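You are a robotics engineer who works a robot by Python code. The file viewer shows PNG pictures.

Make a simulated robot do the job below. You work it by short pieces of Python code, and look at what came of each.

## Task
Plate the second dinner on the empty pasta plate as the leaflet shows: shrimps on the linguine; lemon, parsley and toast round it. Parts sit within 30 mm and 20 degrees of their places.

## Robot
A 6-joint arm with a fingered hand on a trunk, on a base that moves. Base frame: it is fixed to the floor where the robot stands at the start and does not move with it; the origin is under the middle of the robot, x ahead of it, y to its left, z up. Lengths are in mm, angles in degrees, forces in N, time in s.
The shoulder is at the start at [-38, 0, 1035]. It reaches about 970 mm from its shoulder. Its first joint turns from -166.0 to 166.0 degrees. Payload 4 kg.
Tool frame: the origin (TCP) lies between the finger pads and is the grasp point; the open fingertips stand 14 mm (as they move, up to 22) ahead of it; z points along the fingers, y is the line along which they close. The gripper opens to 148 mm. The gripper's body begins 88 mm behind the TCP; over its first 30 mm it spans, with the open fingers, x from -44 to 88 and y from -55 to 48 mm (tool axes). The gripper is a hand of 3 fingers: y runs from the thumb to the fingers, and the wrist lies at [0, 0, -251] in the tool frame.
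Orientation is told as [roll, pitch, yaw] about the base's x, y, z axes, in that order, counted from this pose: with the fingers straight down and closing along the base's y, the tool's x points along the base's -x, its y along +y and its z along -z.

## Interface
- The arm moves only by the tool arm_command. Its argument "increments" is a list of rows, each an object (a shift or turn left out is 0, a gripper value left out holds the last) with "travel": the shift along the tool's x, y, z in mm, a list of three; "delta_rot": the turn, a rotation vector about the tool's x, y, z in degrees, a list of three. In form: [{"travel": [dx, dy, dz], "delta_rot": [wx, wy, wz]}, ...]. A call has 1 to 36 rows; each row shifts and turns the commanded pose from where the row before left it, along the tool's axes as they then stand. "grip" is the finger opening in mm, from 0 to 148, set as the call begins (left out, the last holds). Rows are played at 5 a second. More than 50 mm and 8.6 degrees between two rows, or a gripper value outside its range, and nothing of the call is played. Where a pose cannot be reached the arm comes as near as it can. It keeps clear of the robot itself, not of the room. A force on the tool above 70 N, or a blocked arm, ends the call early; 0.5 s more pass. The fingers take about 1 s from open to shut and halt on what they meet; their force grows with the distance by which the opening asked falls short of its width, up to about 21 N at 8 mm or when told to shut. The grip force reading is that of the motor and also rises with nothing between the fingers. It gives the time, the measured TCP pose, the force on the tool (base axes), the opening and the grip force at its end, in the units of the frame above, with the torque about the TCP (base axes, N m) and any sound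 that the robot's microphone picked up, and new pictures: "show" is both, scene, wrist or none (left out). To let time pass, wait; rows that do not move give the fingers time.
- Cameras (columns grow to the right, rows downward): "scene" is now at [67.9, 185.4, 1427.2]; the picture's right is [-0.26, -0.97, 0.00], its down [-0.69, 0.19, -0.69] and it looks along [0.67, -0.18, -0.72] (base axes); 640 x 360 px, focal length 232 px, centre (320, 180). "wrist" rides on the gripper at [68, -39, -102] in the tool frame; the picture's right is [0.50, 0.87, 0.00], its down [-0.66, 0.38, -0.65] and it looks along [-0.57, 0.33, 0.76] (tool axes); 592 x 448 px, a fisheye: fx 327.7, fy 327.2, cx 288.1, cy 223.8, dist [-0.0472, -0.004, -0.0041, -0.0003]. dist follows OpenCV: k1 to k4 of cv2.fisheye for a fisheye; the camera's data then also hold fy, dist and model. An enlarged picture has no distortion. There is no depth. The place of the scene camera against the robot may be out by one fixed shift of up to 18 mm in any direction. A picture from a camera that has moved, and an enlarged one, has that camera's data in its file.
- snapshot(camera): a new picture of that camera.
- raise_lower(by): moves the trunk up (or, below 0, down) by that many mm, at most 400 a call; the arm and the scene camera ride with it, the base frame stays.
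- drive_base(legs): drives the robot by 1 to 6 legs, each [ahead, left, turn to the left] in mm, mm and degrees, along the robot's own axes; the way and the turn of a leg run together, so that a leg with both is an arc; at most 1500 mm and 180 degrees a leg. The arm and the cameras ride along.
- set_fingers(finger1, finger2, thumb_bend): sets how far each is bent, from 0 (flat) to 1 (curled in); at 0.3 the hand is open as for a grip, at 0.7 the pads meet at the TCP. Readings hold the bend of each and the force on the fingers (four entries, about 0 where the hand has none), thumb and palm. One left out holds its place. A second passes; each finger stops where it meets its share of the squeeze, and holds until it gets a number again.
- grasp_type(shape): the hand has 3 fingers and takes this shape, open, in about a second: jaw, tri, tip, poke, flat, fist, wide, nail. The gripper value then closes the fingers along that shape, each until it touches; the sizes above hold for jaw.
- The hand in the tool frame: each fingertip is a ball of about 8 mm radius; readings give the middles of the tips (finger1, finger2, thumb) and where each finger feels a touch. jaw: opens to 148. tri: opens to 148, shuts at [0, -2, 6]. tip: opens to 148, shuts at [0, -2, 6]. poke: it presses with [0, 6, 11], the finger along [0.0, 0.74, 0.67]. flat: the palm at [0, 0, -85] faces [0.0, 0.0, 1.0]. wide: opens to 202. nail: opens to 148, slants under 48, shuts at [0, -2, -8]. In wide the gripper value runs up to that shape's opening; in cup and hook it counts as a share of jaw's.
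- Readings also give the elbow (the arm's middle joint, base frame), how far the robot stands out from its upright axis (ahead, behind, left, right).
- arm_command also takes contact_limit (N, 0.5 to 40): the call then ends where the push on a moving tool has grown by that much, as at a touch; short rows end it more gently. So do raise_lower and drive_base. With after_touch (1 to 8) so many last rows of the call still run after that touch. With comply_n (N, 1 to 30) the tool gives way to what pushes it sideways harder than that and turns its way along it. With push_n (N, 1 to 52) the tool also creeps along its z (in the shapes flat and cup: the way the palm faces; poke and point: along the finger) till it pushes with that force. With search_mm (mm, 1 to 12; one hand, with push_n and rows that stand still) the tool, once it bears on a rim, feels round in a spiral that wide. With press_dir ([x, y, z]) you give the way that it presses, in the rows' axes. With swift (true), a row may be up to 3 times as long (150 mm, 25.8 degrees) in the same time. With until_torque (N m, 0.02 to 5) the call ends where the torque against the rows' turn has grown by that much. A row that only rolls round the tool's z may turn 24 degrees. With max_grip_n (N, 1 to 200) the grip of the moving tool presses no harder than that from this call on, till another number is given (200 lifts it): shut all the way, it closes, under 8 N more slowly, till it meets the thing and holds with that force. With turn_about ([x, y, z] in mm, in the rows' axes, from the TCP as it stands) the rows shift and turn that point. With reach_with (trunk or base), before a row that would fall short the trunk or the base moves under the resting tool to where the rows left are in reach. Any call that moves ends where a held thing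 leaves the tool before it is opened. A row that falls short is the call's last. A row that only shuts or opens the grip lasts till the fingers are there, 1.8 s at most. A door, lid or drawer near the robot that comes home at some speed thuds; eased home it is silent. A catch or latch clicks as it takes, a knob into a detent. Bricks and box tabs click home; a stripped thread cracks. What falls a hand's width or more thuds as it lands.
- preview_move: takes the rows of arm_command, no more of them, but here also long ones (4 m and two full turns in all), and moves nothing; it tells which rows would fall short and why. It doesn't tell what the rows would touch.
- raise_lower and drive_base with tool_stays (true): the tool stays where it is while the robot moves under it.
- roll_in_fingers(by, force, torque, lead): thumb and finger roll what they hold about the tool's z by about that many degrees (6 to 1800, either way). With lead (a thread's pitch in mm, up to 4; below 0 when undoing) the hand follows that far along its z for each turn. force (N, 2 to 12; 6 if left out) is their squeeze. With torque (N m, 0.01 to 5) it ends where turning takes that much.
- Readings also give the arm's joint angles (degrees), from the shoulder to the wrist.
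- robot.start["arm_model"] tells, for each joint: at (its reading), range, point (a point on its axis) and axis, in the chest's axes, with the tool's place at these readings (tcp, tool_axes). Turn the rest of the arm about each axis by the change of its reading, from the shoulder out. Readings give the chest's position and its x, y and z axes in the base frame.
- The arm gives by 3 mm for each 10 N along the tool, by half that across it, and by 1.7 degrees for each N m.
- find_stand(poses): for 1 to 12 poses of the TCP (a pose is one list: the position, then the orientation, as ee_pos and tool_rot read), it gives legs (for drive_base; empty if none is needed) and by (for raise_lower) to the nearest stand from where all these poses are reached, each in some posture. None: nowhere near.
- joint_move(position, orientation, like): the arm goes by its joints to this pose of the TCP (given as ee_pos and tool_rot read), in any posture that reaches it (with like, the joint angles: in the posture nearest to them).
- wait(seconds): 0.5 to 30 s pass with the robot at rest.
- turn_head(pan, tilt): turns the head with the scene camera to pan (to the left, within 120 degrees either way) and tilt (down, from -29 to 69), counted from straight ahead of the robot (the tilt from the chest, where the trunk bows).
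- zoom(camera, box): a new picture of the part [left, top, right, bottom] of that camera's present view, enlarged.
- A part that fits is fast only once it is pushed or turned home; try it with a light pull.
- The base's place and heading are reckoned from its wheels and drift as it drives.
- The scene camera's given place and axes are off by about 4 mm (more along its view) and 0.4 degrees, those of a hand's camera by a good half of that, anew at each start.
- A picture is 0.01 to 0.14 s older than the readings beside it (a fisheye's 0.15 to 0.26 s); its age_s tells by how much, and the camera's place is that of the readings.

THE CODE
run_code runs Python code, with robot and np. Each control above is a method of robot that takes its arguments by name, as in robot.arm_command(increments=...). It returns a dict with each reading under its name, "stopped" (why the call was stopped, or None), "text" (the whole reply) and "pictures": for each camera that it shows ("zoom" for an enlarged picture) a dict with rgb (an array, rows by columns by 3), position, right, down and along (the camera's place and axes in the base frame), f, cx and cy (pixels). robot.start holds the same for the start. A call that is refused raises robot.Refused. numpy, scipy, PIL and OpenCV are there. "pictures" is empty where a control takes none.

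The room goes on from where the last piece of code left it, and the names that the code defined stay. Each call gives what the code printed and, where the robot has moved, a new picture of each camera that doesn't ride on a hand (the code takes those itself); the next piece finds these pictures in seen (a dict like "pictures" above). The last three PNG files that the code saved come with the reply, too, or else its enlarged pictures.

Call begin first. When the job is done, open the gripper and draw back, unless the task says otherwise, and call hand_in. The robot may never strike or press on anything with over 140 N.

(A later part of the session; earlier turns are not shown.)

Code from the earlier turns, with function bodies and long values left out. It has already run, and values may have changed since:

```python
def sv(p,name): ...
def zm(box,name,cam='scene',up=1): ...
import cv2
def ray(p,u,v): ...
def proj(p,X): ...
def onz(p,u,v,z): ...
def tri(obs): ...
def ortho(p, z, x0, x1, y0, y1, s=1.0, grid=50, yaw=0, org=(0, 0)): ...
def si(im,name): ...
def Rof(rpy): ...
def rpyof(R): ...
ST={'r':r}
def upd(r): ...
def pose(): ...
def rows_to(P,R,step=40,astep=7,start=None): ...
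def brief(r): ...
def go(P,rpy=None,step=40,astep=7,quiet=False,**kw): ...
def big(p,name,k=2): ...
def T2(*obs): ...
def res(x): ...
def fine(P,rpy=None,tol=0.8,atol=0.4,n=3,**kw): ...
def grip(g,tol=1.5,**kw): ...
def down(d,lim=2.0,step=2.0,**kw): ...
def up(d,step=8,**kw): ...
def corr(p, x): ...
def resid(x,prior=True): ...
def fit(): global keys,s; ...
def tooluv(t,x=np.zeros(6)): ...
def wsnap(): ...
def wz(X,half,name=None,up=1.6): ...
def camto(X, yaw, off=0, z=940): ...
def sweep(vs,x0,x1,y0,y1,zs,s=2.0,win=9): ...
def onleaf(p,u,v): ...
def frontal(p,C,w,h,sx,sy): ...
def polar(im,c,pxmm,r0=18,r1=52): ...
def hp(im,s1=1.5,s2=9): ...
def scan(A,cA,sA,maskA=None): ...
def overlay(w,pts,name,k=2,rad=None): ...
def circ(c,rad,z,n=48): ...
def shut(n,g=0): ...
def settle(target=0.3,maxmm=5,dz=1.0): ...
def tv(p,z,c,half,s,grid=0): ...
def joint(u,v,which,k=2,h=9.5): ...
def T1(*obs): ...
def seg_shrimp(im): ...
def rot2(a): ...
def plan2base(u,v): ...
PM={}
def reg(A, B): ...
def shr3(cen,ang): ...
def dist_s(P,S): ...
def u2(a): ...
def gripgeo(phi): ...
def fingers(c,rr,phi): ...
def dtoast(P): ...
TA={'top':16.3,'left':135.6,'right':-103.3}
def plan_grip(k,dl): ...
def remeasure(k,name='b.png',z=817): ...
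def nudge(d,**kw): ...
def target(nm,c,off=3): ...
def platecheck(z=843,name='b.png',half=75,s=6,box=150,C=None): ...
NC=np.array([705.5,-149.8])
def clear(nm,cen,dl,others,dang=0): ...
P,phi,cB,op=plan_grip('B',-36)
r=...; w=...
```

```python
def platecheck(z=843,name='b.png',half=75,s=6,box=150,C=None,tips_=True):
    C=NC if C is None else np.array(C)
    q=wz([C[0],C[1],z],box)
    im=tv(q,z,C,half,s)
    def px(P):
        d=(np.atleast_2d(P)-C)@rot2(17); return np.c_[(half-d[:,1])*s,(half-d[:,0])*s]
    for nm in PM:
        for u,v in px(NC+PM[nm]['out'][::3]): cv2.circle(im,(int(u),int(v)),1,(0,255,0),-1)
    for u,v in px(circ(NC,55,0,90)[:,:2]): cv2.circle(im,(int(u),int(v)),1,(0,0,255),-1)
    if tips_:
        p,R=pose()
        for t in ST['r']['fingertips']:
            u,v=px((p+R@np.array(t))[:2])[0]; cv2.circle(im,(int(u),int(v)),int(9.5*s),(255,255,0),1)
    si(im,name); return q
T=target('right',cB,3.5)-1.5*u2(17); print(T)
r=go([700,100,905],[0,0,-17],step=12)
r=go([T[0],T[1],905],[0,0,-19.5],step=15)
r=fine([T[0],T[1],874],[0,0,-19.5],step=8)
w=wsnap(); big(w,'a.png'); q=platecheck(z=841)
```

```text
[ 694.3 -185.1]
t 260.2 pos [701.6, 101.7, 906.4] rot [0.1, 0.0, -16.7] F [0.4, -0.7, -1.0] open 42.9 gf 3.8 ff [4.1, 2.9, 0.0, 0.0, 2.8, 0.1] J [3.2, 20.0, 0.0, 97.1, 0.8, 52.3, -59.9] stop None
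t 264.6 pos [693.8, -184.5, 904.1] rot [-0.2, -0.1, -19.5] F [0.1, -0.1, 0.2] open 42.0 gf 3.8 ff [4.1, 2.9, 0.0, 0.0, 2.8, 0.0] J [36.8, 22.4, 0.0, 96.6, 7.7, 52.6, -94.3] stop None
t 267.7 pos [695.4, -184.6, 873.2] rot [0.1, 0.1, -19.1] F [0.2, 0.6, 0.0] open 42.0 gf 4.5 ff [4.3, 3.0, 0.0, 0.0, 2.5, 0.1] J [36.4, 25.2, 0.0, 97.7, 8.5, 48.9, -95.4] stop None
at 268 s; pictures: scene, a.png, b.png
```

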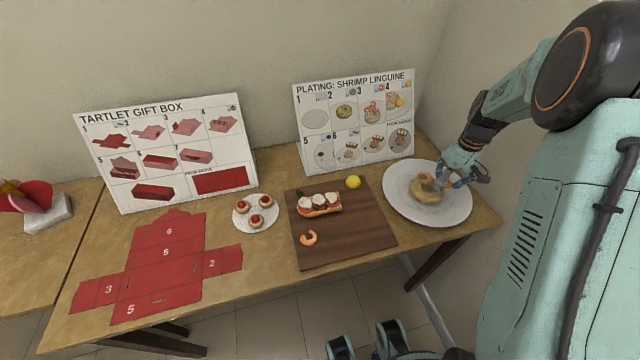

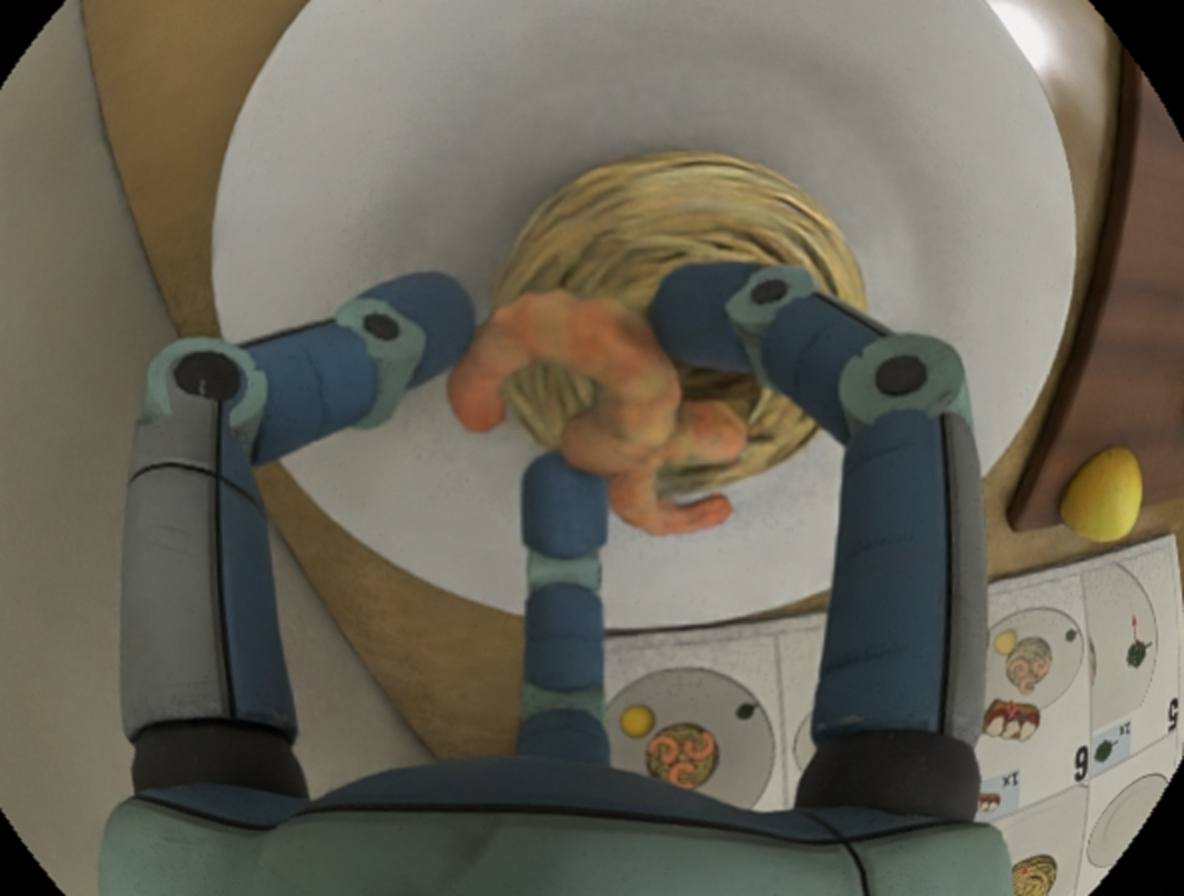

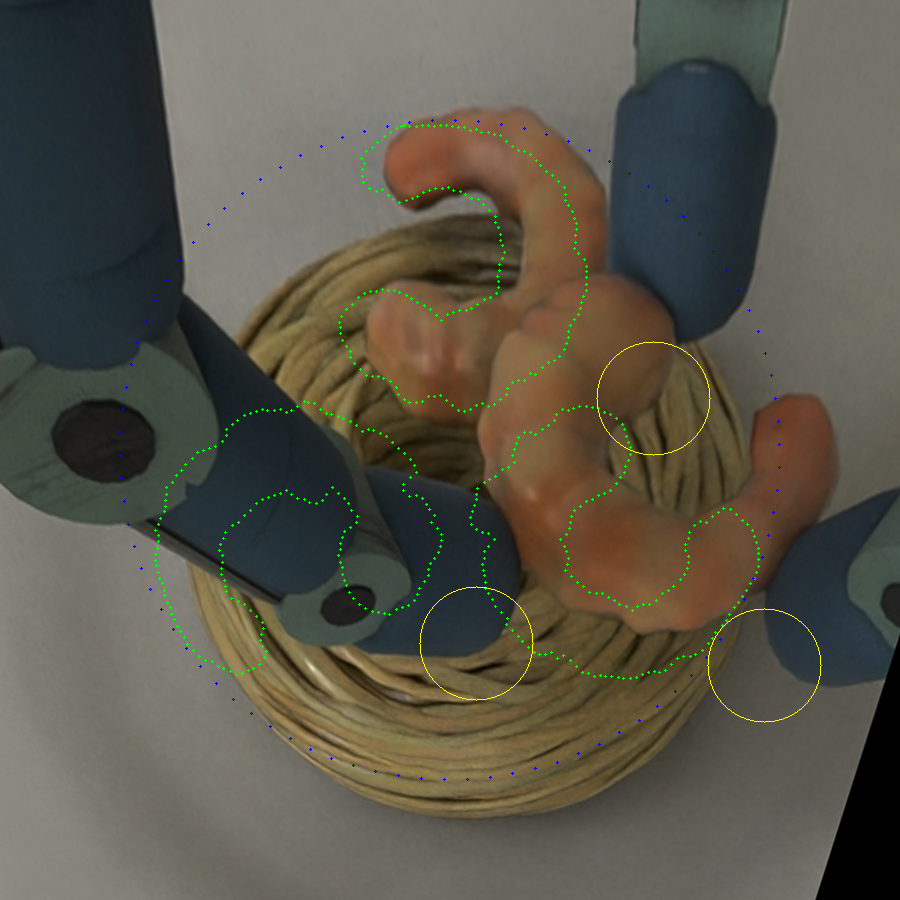

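```python
r=go([694.5,-184.8,860],[0,0,-19.3],step=3,contact_limit=2.5)
r=down(14,lim=2.0,step=1.0)
r=upd(robot.wait(seconds=1)); print(r['ee_pos'],r['mean force'],r['finger forces'],r['opening'],r.get('touch'))
w=wsnap(); big(w,'a.png'); q=platecheck(z=ST['r']['ee_pos'][2]-9)
```

```text
t 269.6 pos [692.3, -185.3, 858.4] rot [0.1, 0.1, -19.1] F [0.3, -0.5, 0.2] open 42.1 gf 3.6 ff [4.0, 3.3, 0.0, 0.0, 2.4, 0.0] J [36.3, 26.2, 0.0, 98.5, 8.8, 47.1, -95.7] stop None
t 272.8 pos [692.5, -184.6, 849.9] rot [0.1, 0.1, -19.2] F [0.6, -0.9, 1.4] open 41.6 gf 4.4 ff [4.0, 2.7, 0.0, 0.1, 2.5, 0.1] J [36.2, 27.1, 0.0, 99.0, 8.9, 45.7, -95.7] stop stopped in row 13: the force on the tool changed by as much as was asked; the commanded pose now lies on the row's line, as far along as the tool got
[692.5, -184.7, 849.9] [-0.07, 0.06, 0.72] [4.0, 2.8, 0.0, 0.0, 2.4, 0.0] 41.6 [[21.3, 11.1, 6.6], [-18.3, 14.7, 5.6], [0.1, -21.9, 5.2]]
at 274 s; pictures: scene, a.png, b.png
```

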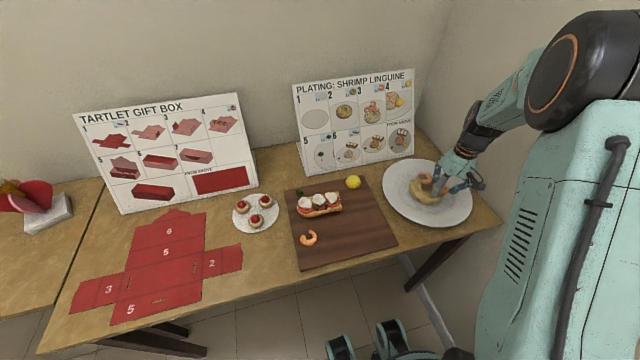

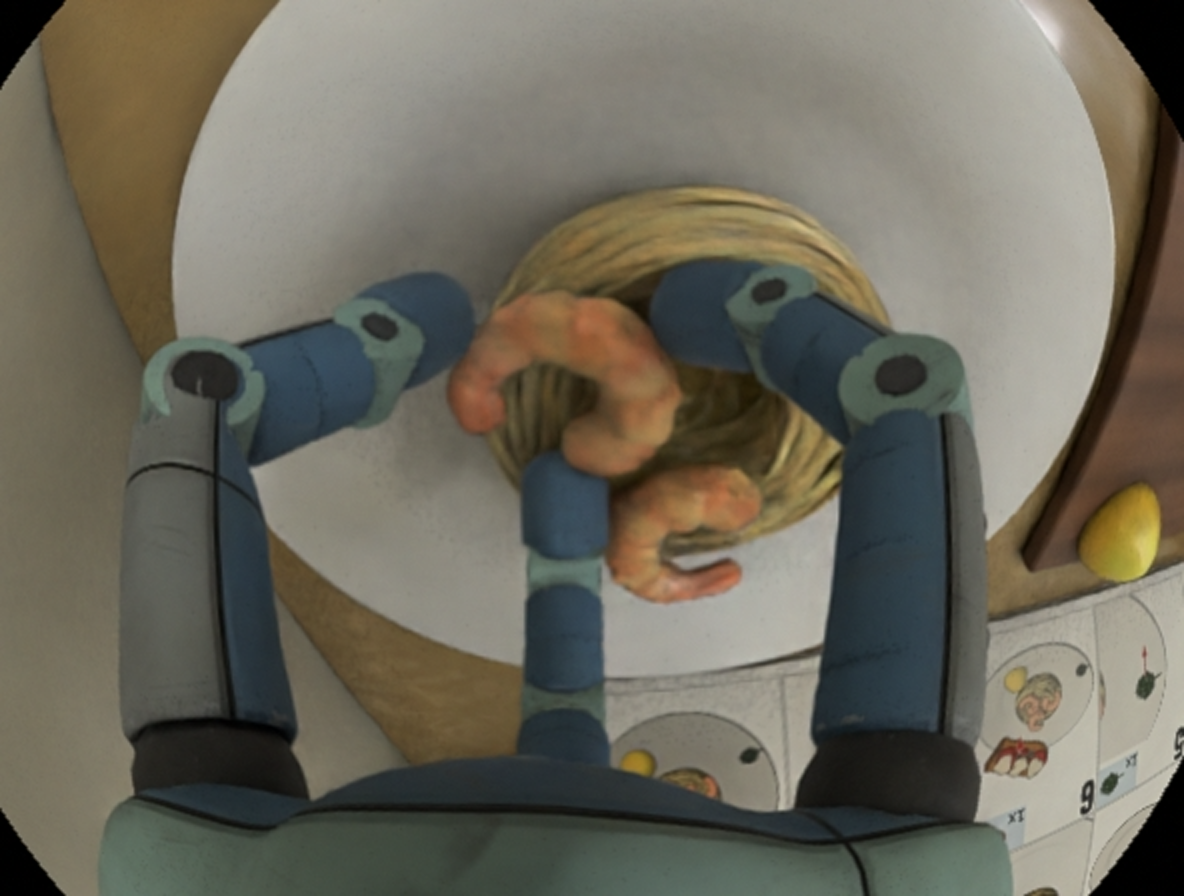

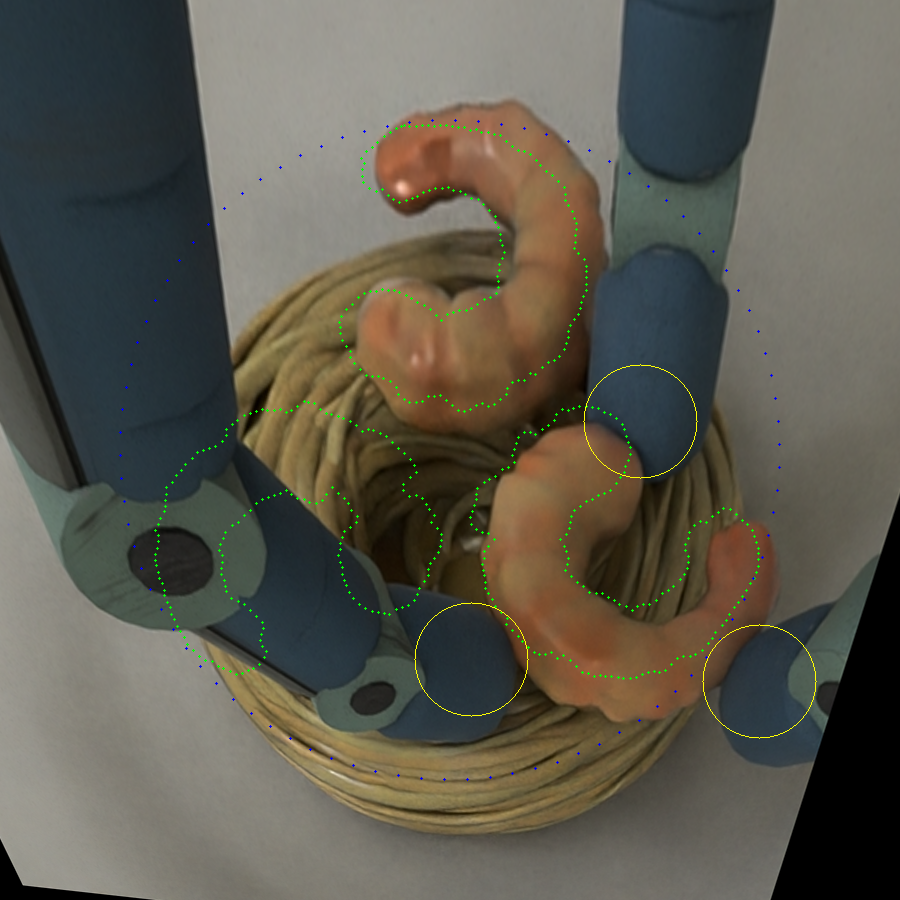

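```python
r=upd(robot.arm_command(increments=[{},{},{},{}],grip=50)); brief(r)
w=wsnap(); big(w,'a.png')
r=up(18,step=3); r=up(70,step=15)
r=go([720,-148,945],[0,0,-13],step=20); r=grip(110)
r=go(camto(NC,-13,35,945),[0,0,-13],step=20)
w=wsnap(); q=platecheck(z=841,box=130,tips_=False)
```

```text
t 275.6 pos [692.5, -184.7, 849.9] rot [0.1, 0.0, -19.2] F [-0.2, 0.0, 0.5] open 48.0 gf 0.1 ff [0.0, 0.4, 0.1, 0.0, 0.0, 0.0] J [36.2, 27.1, 0.0, 99.1, 8.9, 45.7, -95.8] stop None
t 277.6 pos [693.4, -185.0, 867.3] rot [0.1, 0.0, -19.2] F [0.7, 0.0, 0.0] open 47.9 gf 0.1 ff [0.0, 0.1, 0.0, 0.1, 0.1, 0.0] J [36.5, 25.5, 0.0, 98.4, 8.7, 47.9, -95.7] stop None
t 279.1 pos [690.4, -186.1, 937.4] rot [0.1, 0.0, -19.2] F [-0.3, -1.0, 0.1] open 47.9 gf 0.1 ff [0.0, 0.0, 0.1, 0.0, 0.0, 0.0] J [37.5, 19.9, 0.0, 95.0, 7.8, 56.9, -95.1] stop None
t 280.0 pos [720.0, -145.3, 944.5] rot [-0.2, 0.0, -13.1] F [0.5, -0.4, -0.7] open 47.9 gf 0.0 ff [0.0, 0.0, 0.0, 0.0, 0.0, 0.0] J [32.0, 21.3, 0.0, 90.3, 6.2, 59.5, -94.4] stop None
t 281.2 pos [720.8, -145.4, 943.0] rot [-0.2, 0.0, -13.3] F [-0.5, 0.5, -0.2] open 108.8 gf 0.0 ff [0.2, 0.0, 0.0, 0.1, 0.0, 0.0] J [32.1, 21.3, 0.0, 90.4, 6.3, 59.4, -94.5] stop None
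[[53.8, 30.6, 5.6], [-54.5, 31.7, 6.6], [0.2, -62.9, 5.7]] None
t 282.1 pos [749.5, -137.8, 947.2] rot [-0.3, 0.0, -12.8] F [-0.4, 0.4, 0.1] open 108.8 gf 0.0 ff [0.0, 0.1, 0.0, 0.0, 0.1, 0.0] J [30.4, 24.7, 0.0, 83.8, 5.7, 62.5, -92.8] stop None
at 283 s; pictures: scene, a.png, b.png
```

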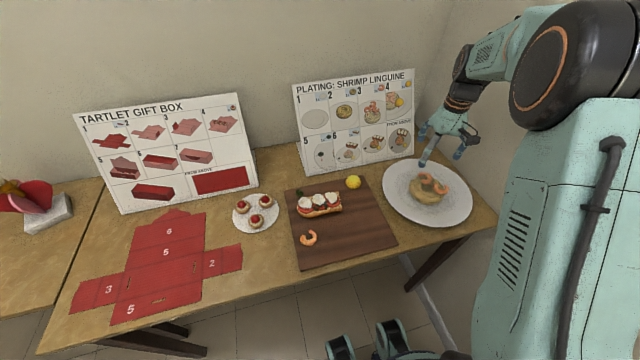

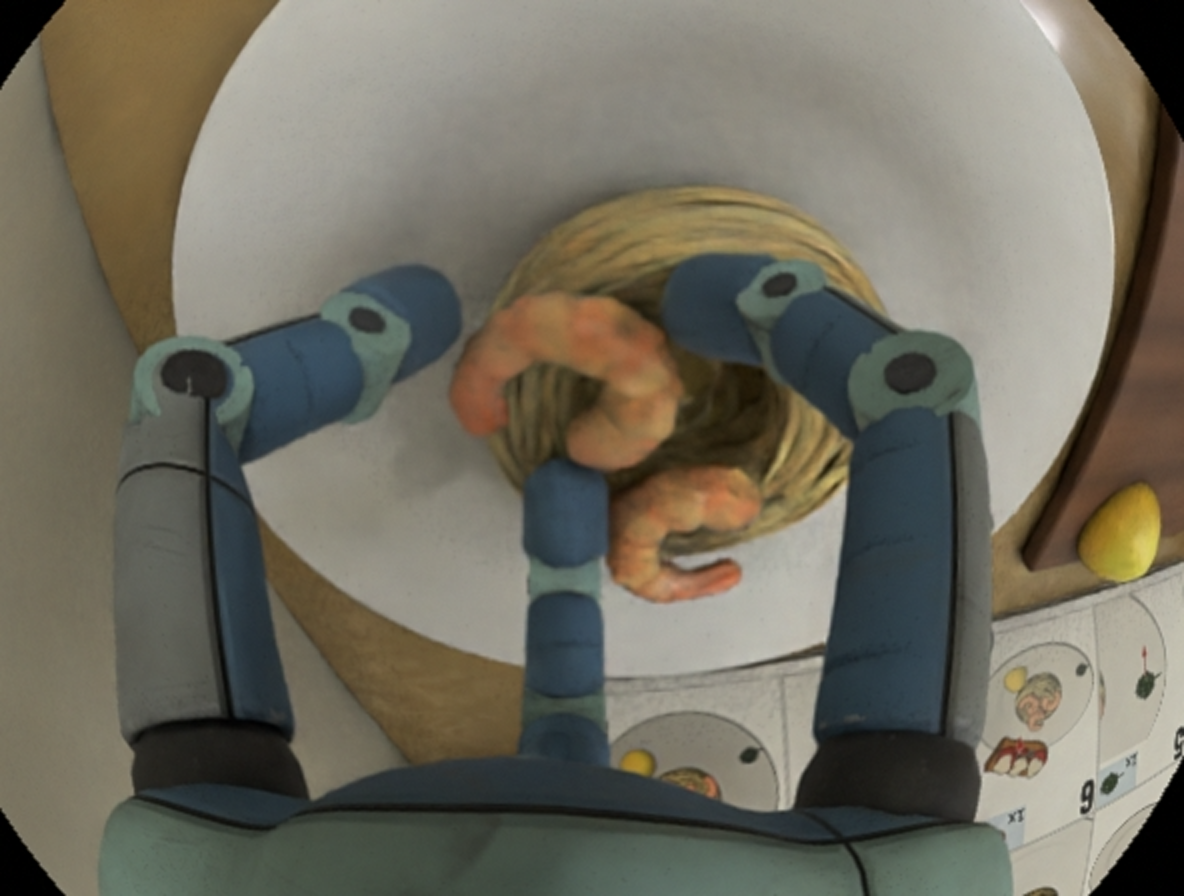

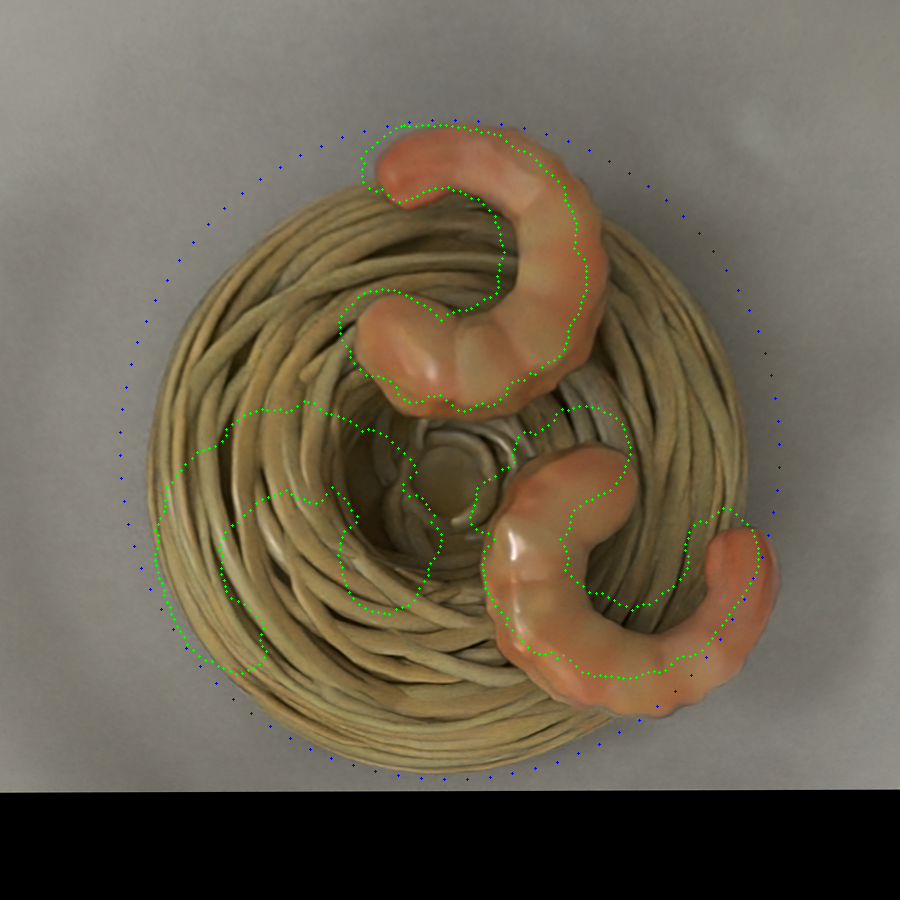

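```python
topcen=NC+PM['top']['cen']+rot2(17)@np.array([-0.7,-3.0]); rightcen=NC+PM['right']['cen']+rot2(17)@np.array([-5.5,-2.3])
Stop=shr3(topcen,TA['top']); Sright=shr3(rightcen,TA['right'])
for d in ((0,2),(-1,3),(-2,3),(-2,4),(-3,4)):
    cen=NC+PM['left']['cen']+rot2(17)@np.array(d)
    print(d,[(dl,clear('left',cen,dl,[Stop,Sright])[0]) for dl in (-34,-32,-30,-28)])
P,phi,cC,op=plan_grip('C',-31); print(P,phi,op,phi-150)
r=go([700,-100,950],[0,0,0],step=25); r=grip(58)
r=go([P[0],P[1],930],[0,0,phi-150],step=30)
r=fine([P[0],P[1],868],[0,0,phi-150],step=12)
w=wsnap(); big(w,'a.png'); q=remeasure('C',z=817.5)
```

```text
(0, 2) [(-34, [2.2, 1.5]), (-32, [3.2, 0.4]), (-30, [4.2, -0.6]), (-28, [5.3, -1.7])]
(-1, 3) [(-34, [3.2, 2.9]), (-32, [4.2, 1.7]), (-30, [5.3, 0.6]), (-28, [6.4, -0.4])]
(-2, 3) [(-34, [3.3, 3.4]), (-32, [4.4, 2.2]), (-30, [5.4, 1.2]), (-28, [6.5, 0.1])]
(-2, 4) [(-34, [4.3, 4.2]), (-32, [5.3, 3.0]), (-30, [6.4, 1.9]), (-28, [7.5, 0.8])]
(-3, 4) [(-34, [4.4, 4.7]), (-32, [5.5, 3.6]), (-30, [6.6, 2.5]), (-28, [7.7, 1.4])]
[523.5 218.7] 193.6 45.69953396216623 43.599999999999994
t 283.6 pos [702.1, -99.7, 949.2] rot [0.1, -0.2, 0.0] F [0.3, -0.6, -0.1] open 108.8 gf 0.0 ff [0.1, 0.0, 0.1, 0.1, 0.0, 0.1] J [27.6, 16.5, 0.0, 96.8, 6.0, 57.2, -103.4] stop None
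t 285.4 pos [702.3, -99.8, 949.2] rot [0.2, -0.1, -0.1] F [-0.7, -0.3, -0.5] open 57.3 gf 0.1 ff [0.0, 0.0, 0.0, 0.0, 0.0, 0.1] J [27.7, 16.6, 0.0, 96.6, 6.1, 57.4, -103.4] stop None
[[30.9, 17.7, 5.7], [-30.9, 17.7, 6.1], [-0.5, -37.9, 6.1]] None
t 288.5 pos [520.2, 216.8, 929.2] rot [0.1, -0.2, 43.5] F [-0.5, 0.0, 0.7] open 57.4 gf 0.1 ff [0.0, 0.0, 0.0, 0.0, 0.0, 0.0] J [-21.2, 4.0, 0.0, 119.6, -5.2, 46.5, -91.9] stop None
t 291.7 pos [524.2, 220.1, 868.0] rot [-0.3, 0.2, 43.3] F [0.5, 0.0, -0.1] open 57.4 gf 0.1 ff [0.0, 0.0, 0.0, 0.0, 0.0, 0.0] J [-21.0, 11.2, 0.0, 121.6, -6.8, 37.6, -90.2] stop None
at 292 s; pictures: scene, a.png, b.png
```

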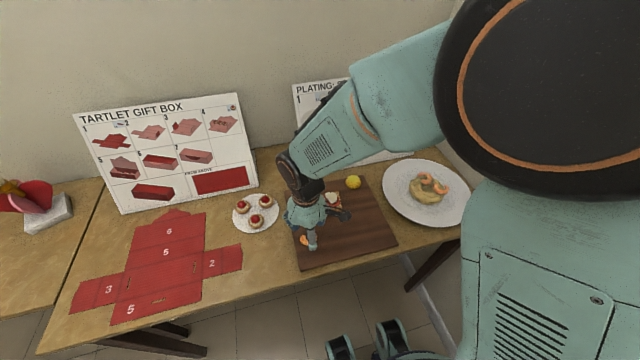

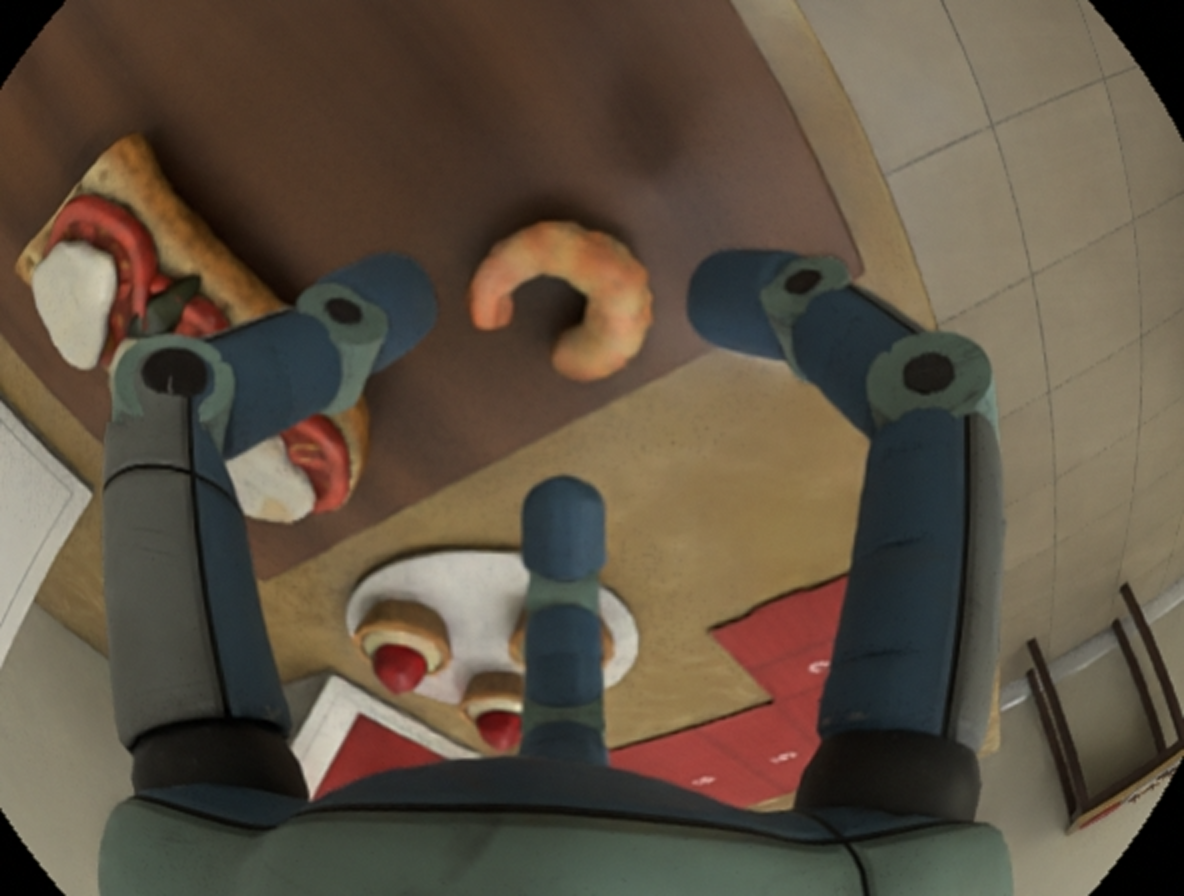

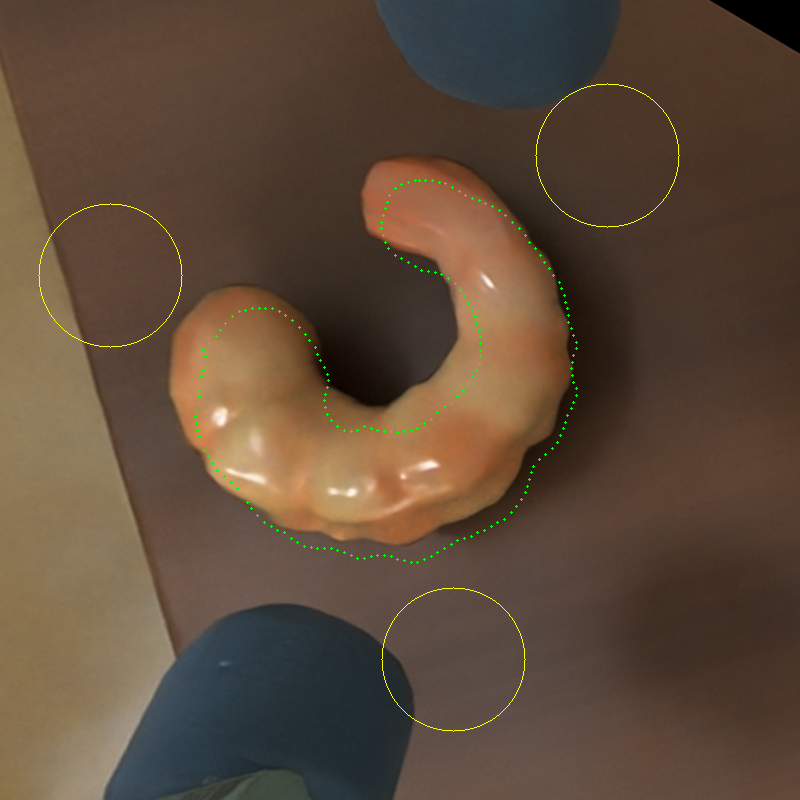

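```python
P,phi,cC,op=plan_grip('C',-33); YC=phi-150; P=P+[1.2,2.2]; print(P,YC)
r=go([P[0],P[1],846],[0,0,YC],step=5,contact_limit=2.5)
if not r['stopped']:
    r=down(24,lim=2.5,step=1.5); print(r['fingertips'],r.get('touch'))
w=wsnap(); big(w,'a.png'); print(ST['r']['mean force'],ST['r']['finger forces'],ST['r'].get('touch'))
q=remeasure('C',z=817.5)
```

```text
[524.4 220.7] 41.599999999999994
t 293.6 pos [523.5, 219.3, 845.4] rot [0.1, 0.1, 41.9] F [0.3, 0.4, 0.3] open 57.4 gf 0.0 ff [0.0, 0.1, 0.0, 0.1, 0.0, 0.1] J [-20.5, 13.8, 0.0, 122.6, -6.4, 33.9, -89.3] stop None
t 297.0 pos [524.2, 219.9, 827.4] rot [0.1, 0.2, 41.9] F [-0.1, -0.3, 1.3] open 57.6 gf 0.1 ff [1.1, 0.0, 0.0, 0.1, 0.0, 0.1] J [-20.3, 16.1, 0.0, 122.9, -6.8, 31.3, -89.0] stop stopped in row 15: the force on the tool changed by as much as was asked; the commanded pose now lies on the row's line, as far along as the tool got
[[32.1, 19.3, 6.0], [-32.2, 17.5, 5.7], [-0.5, -37.9, 6.1]] [[32.0, 16.7, 15.3], None, None]
[-0.08, 0.23, 0.39] [0.0, 0.4, 0.0, 0.0, 0.0, 0.0] [None, [-31.5, 18.4, 15.0], None]
at 298 s; pictures: scene, a.png, b.png
```

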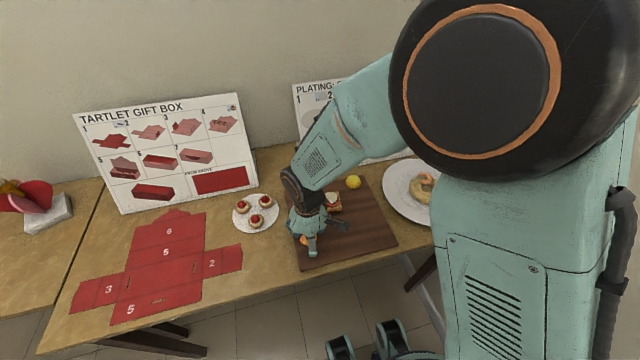

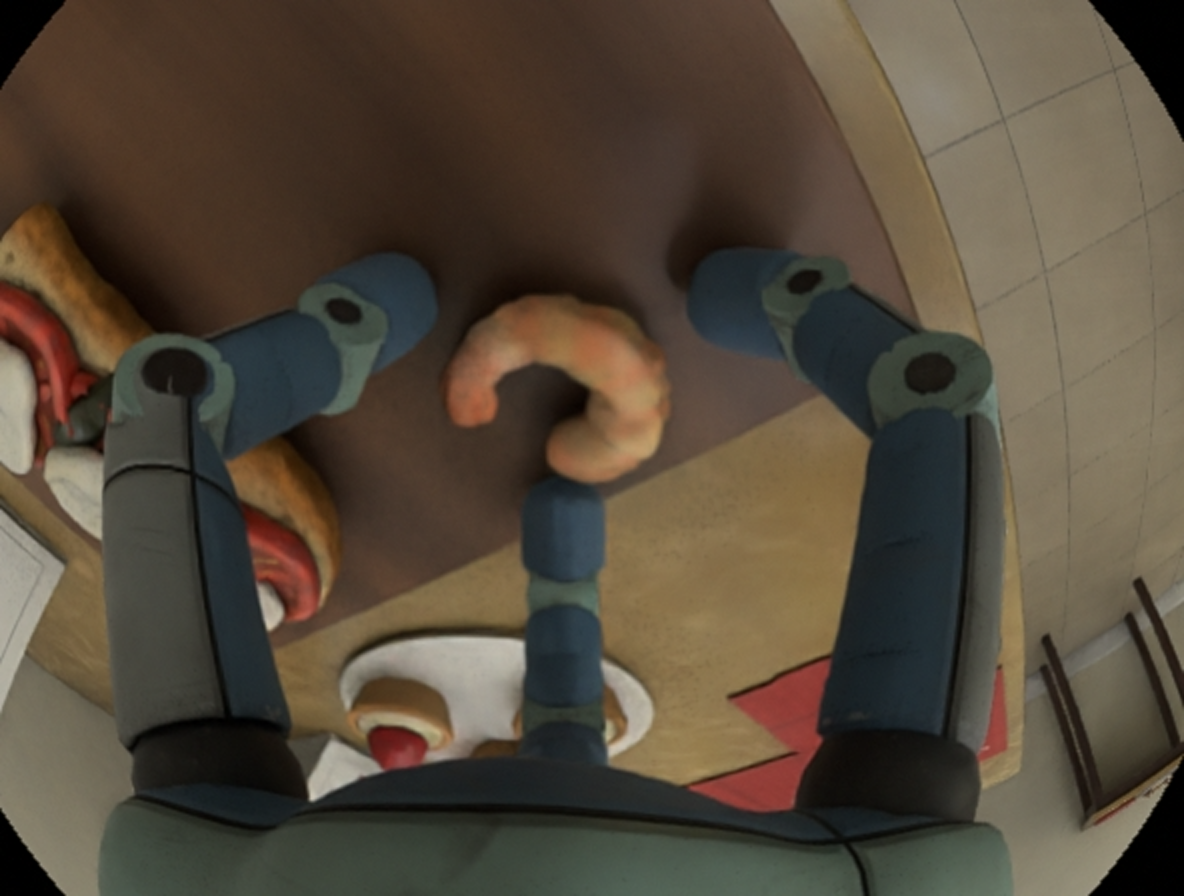

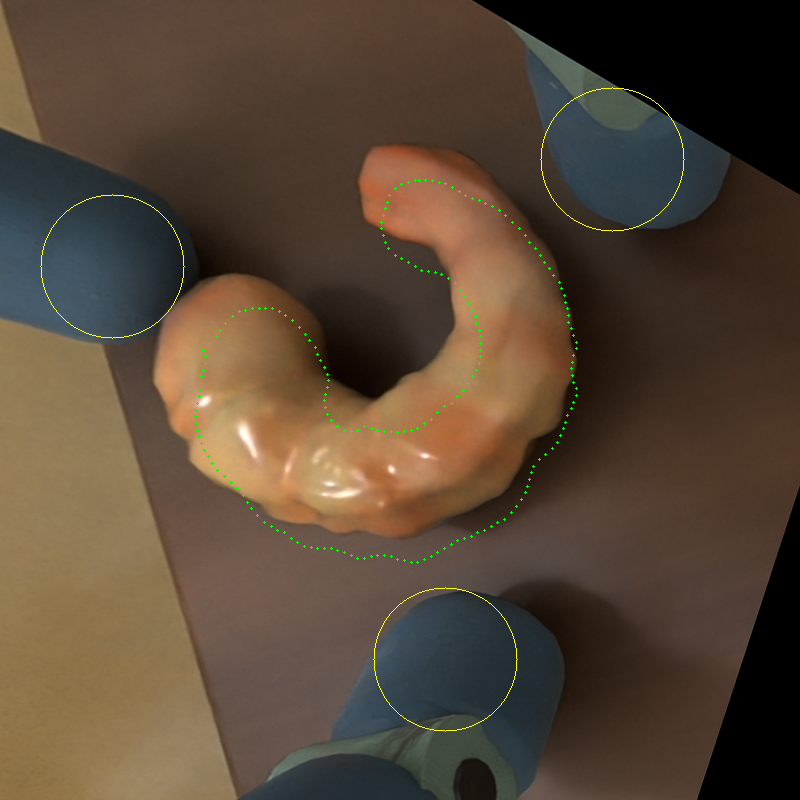

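```python
r=nudge([1.0,1.2,0.7])
r=shut(4)
w=wsnap(); big(w,'b.png',1.2)
r=up(8,step=2); r=upd(robot.wait(seconds=2)); print(r['mean force'],r['finger forces'],r['opening'],r.get('touch'))
if r['opening']>40:
    r=up(68,step=8); r=upd(robot.wait(seconds=1)); print(r['mean force'],r['finger forces'],r['opening'],r.get('touch'))
w=wsnap(); big(w,'a.png')
```

```text
t 298.3 pos [524.7, 220.6, 827.3] rot [0.1, 0.1, 41.9] F [0.0, 0.0, 0.2] open 57.7 gf 0.1 ff [0.4, 0.0, 0.0, 0.0, 0.0, 0.0] J [-20.4, 16.2, 0.0, 122.7, -6.9, 31.3, -88.9] stop None
   299.5 43.3 3.9 [3.8, 3.7, 0.1, 0.0, 3.3, 0.0] [-0.1, -1.1, -0.6] None
[[24.6, 13.4, 5.8], [-26.1, 14.8, 4.8], [0.0, -28.4, 6.2]] [[18.1, 12.7, 5.8], [-20.5, 14.1, 5.1], [-0.6, -22.6, 5.6]]
t 301.1 pos [525.2, 221.7, 835.9] rot [0.1, 0.1, 41.9] F [0.5, -0.4, -0.7] open 43.2 gf 3.7 ff [3.6, 3.5, 0.0, 0.0, 3.1, 0.0] J [-20.6, 15.2, 0.0, 122.5, -6.7, 32.6, -88.9] stop None
[-0.17, -0.15, -0.19] [3.6, 3.5, 0.1, 0.1, 3.1, 0.0] 43.2 [[19.0, 13.1, 6.0], [-20.5, 13.7, 5.1], [-1.2, -23.5, 5.0]]
t 305.3 pos [523.2, 220.9, 904.8] rot [0.1, 0.1, 41.9] F [0.1, 0.2, -1.2] open 42.6 gf 4.1 ff [3.7, 3.3, 0.1, 0.1, 2.7, 0.0] J [-21.2, 7.1, 0.0, 119.8, -5.5, 43.3, -89.9] stop None
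[-0.09, -0.14, -0.05] [3.7, 3.2, 0.0, 0.1, 2.8, 0.1] 42.6 [[19.0, 13.1, 6.1], [-19.3, 13.8, 5.9], [-1.6, -21.0, 4.8]]
at 307 s; pictures: scene, b.png, a.png
```

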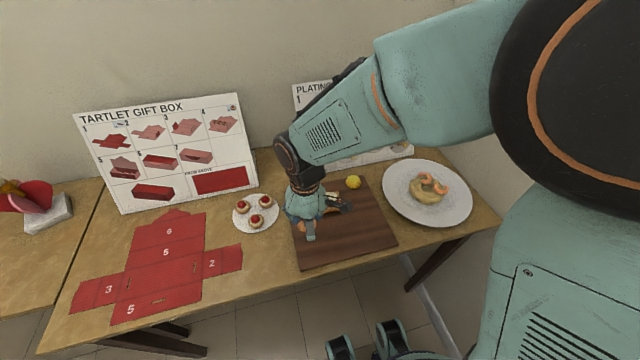

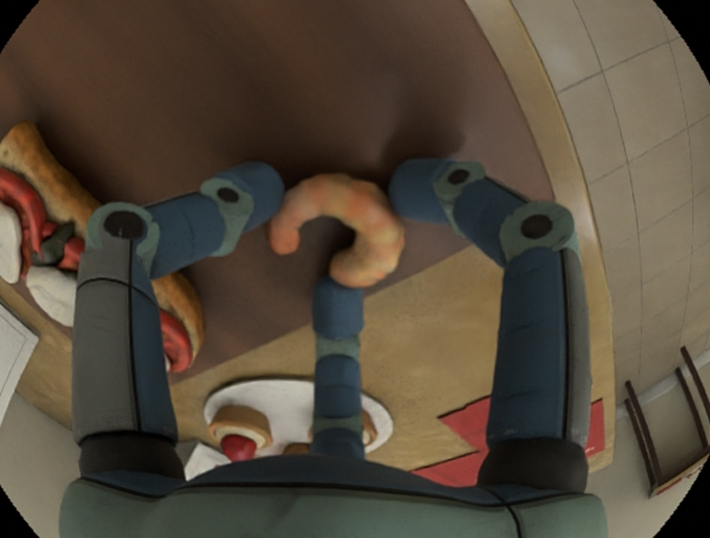

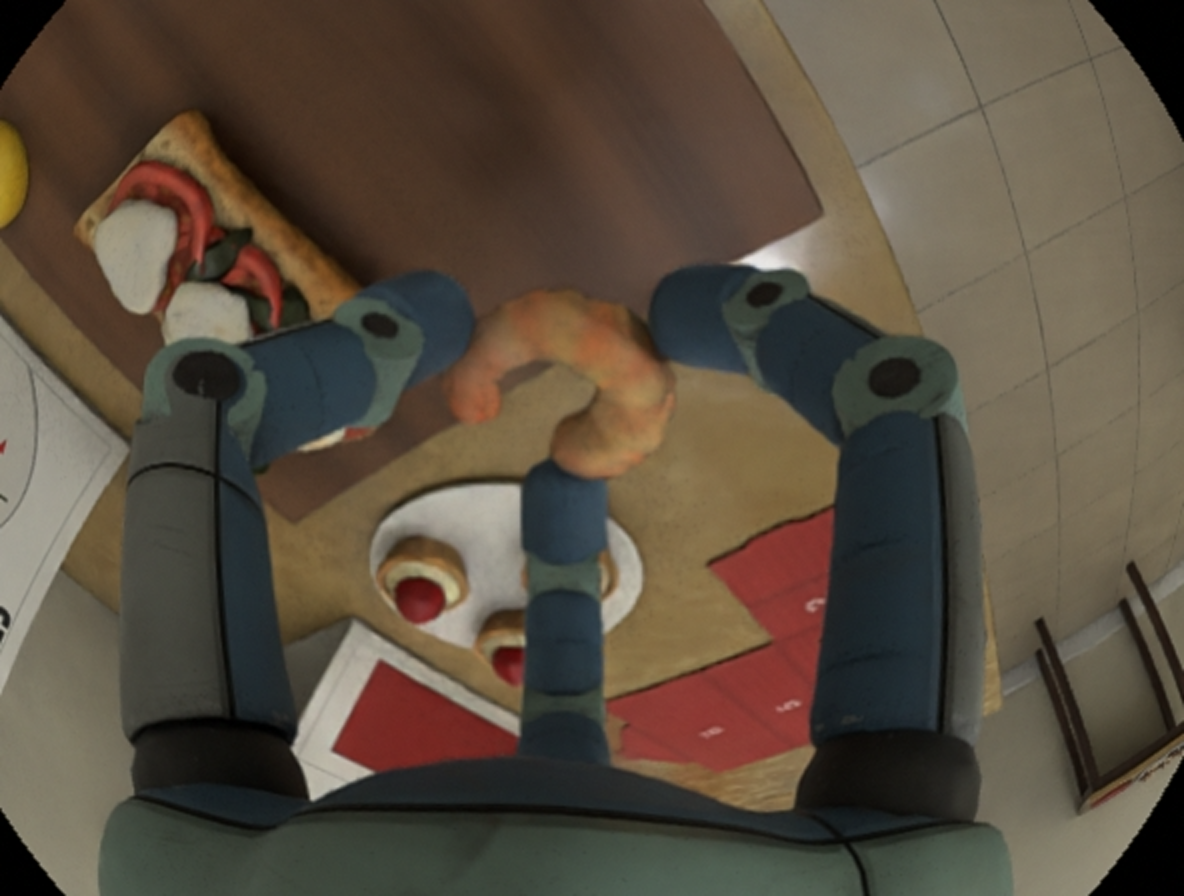

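```python
T=NC+PM['left']['cen']+rot2(17)@np.array([-1.5,3.5])+rot2(TA['left'])@cC; YT=YC-179; print(T,YT)
r=go([590,40,905],[0,0,-48],step=15,astep=6)
r=go([T[0],T[1],905],[0,0,YT],step=15,astep=6)
r=fine([T[0],T[1],874],[0,0,YT],step=8)
w=wsnap(); big(w,'a.png'); q=platecheck(z=841)
```

```text
[ 680.3 -124.7] -137.4
t 310.2 pos [591.9, 39.8, 903.8] rot [0.3, -0.3, -48.3] F [-0.5, 0.2, -0.4] open 40.9 gf 4.1 ff [3.7, 3.8, 0.1, 0.0, 2.4, 0.1] J [8.4, 5.2, 0.0, 122.2, 2.2, 41.7, -34.5] stop None
t 313.7 pos [681.8, -122.7, 904.0] rot [-0.1, -0.3, -137.2] F [-0.3, -0.8, 0.0] open 43.1 gf 3.8 ff [3.2, 3.8, 0.0, 0.1, 2.9, 0.0] J [30.2, 18.4, 0.0, 102.5, 6.7, 50.3, 30.2] stop None
t 316.7 pos [680.5, -126.2, 873.7] rot [0.1, -0.2, -137.3] F [-0.2, 0.0, -1.1] open 41.8 gf 4.0 ff [3.5, 4.1, 0.0, 0.0, 2.4, 0.1] J [30.1, 20.9, 0.0, 104.4, 7.1, 45.9, 29.8] stop None
at 317 s; pictures: scene, a.png, b.png
```

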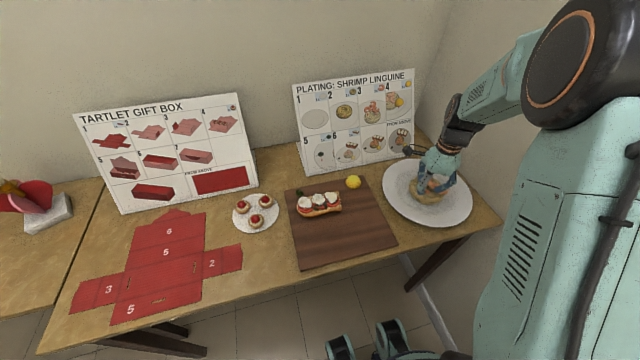

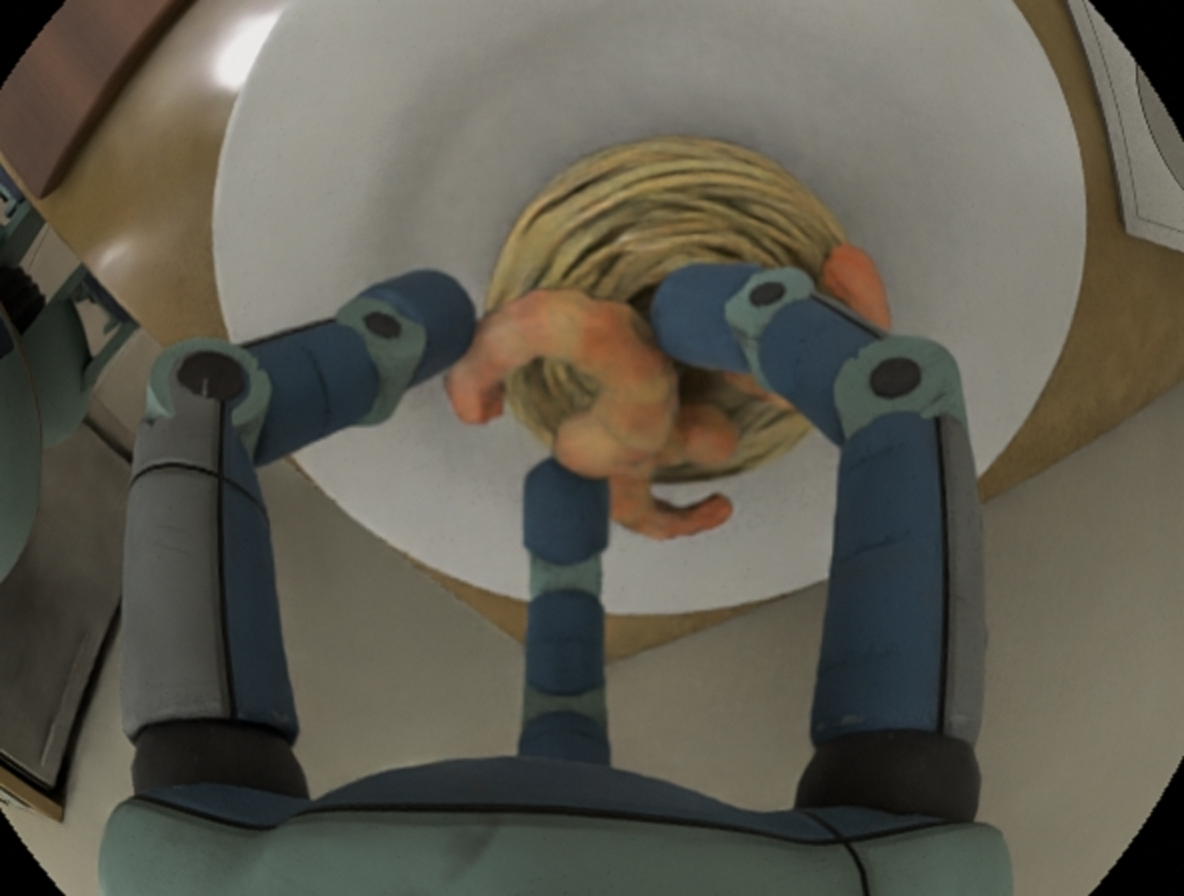

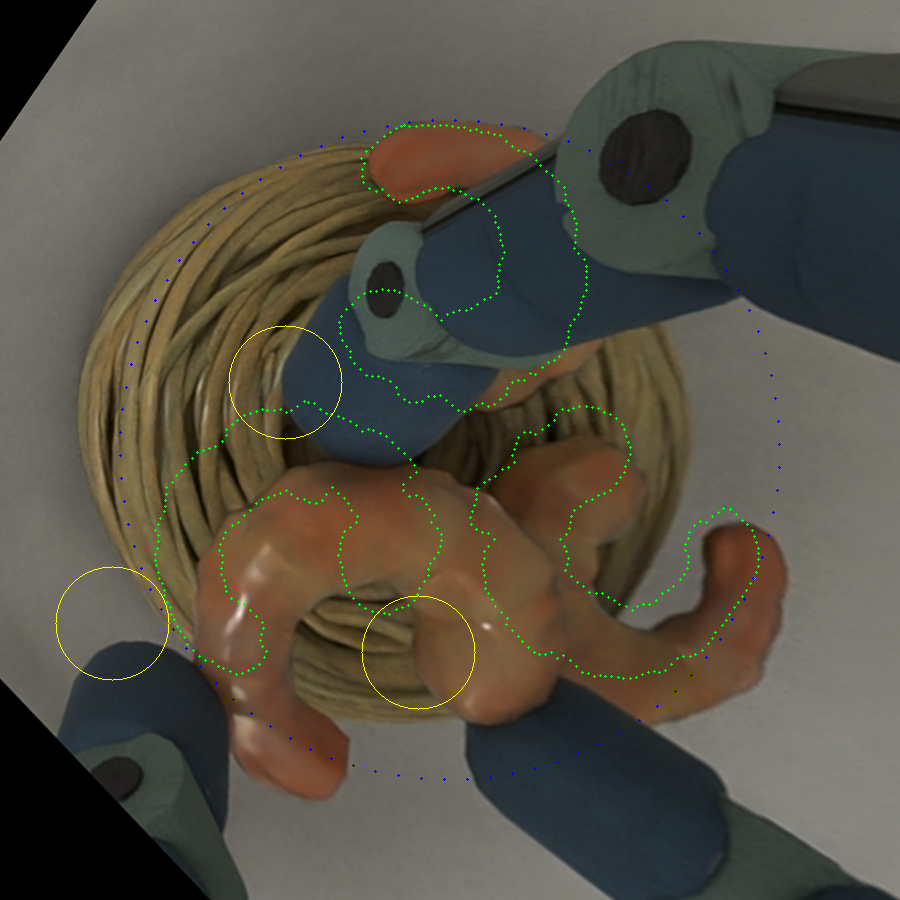

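```python
r=go([T[0],T[1]+0.5,860],[0,0,YT],step=2.5,contact_limit=2.2)
if not r['stopped']: r=down(14,lim=2.0,step=1.0)
r=upd(robot.wait(seconds=1)); print(r['ee_pos'],r['mean force'],r['finger forces'],r['opening'],r.get('touch'))
w=wsnap(); big(w,'a.png'); q=platecheck(z=ST['r']['ee_pos'][2]-9)
```

```text
t 318.7 pos [680.0, -123.2, 861.2] rot [0.0, 0.1, -137.4] F [0.8, -0.1, -0.4] open 41.8 gf 4.2 ff [3.5, 4.0, 0.0, 0.1, 2.3, 0.0] J [29.9, 21.9, 0.0, 105.2, 7.8, 43.9, 29.4] stop None
t 321.8 pos [680.0, -123.2, 850.1] rot [0.0, 0.1, -137.4] F [0.5, 0.6, 0.1] open 42.3 gf 4.2 ff [3.5, 4.1, 0.0, 0.0, 2.0, 0.0] J [29.7, 23.1, 0.0, 105.4, 8.0, 42.4, 29.3] stop stopped in row 13: the force on the tool changed by as much as was asked; the commanded pose now lies on the row's line, as far along as the tool got
[680.1, -123.2, 850.1] [0.26, 0.11, 0.23] [3.8, 3.7, 0.0, 0.0, 2.0, 0.1] 42.3 [[19.5, 13.9, 5.0], [-19.5, 14.4, 6.2], [-0.9, -22.0, 4.8]]
at 323 s; pictures: scene, a.png, b.png
```

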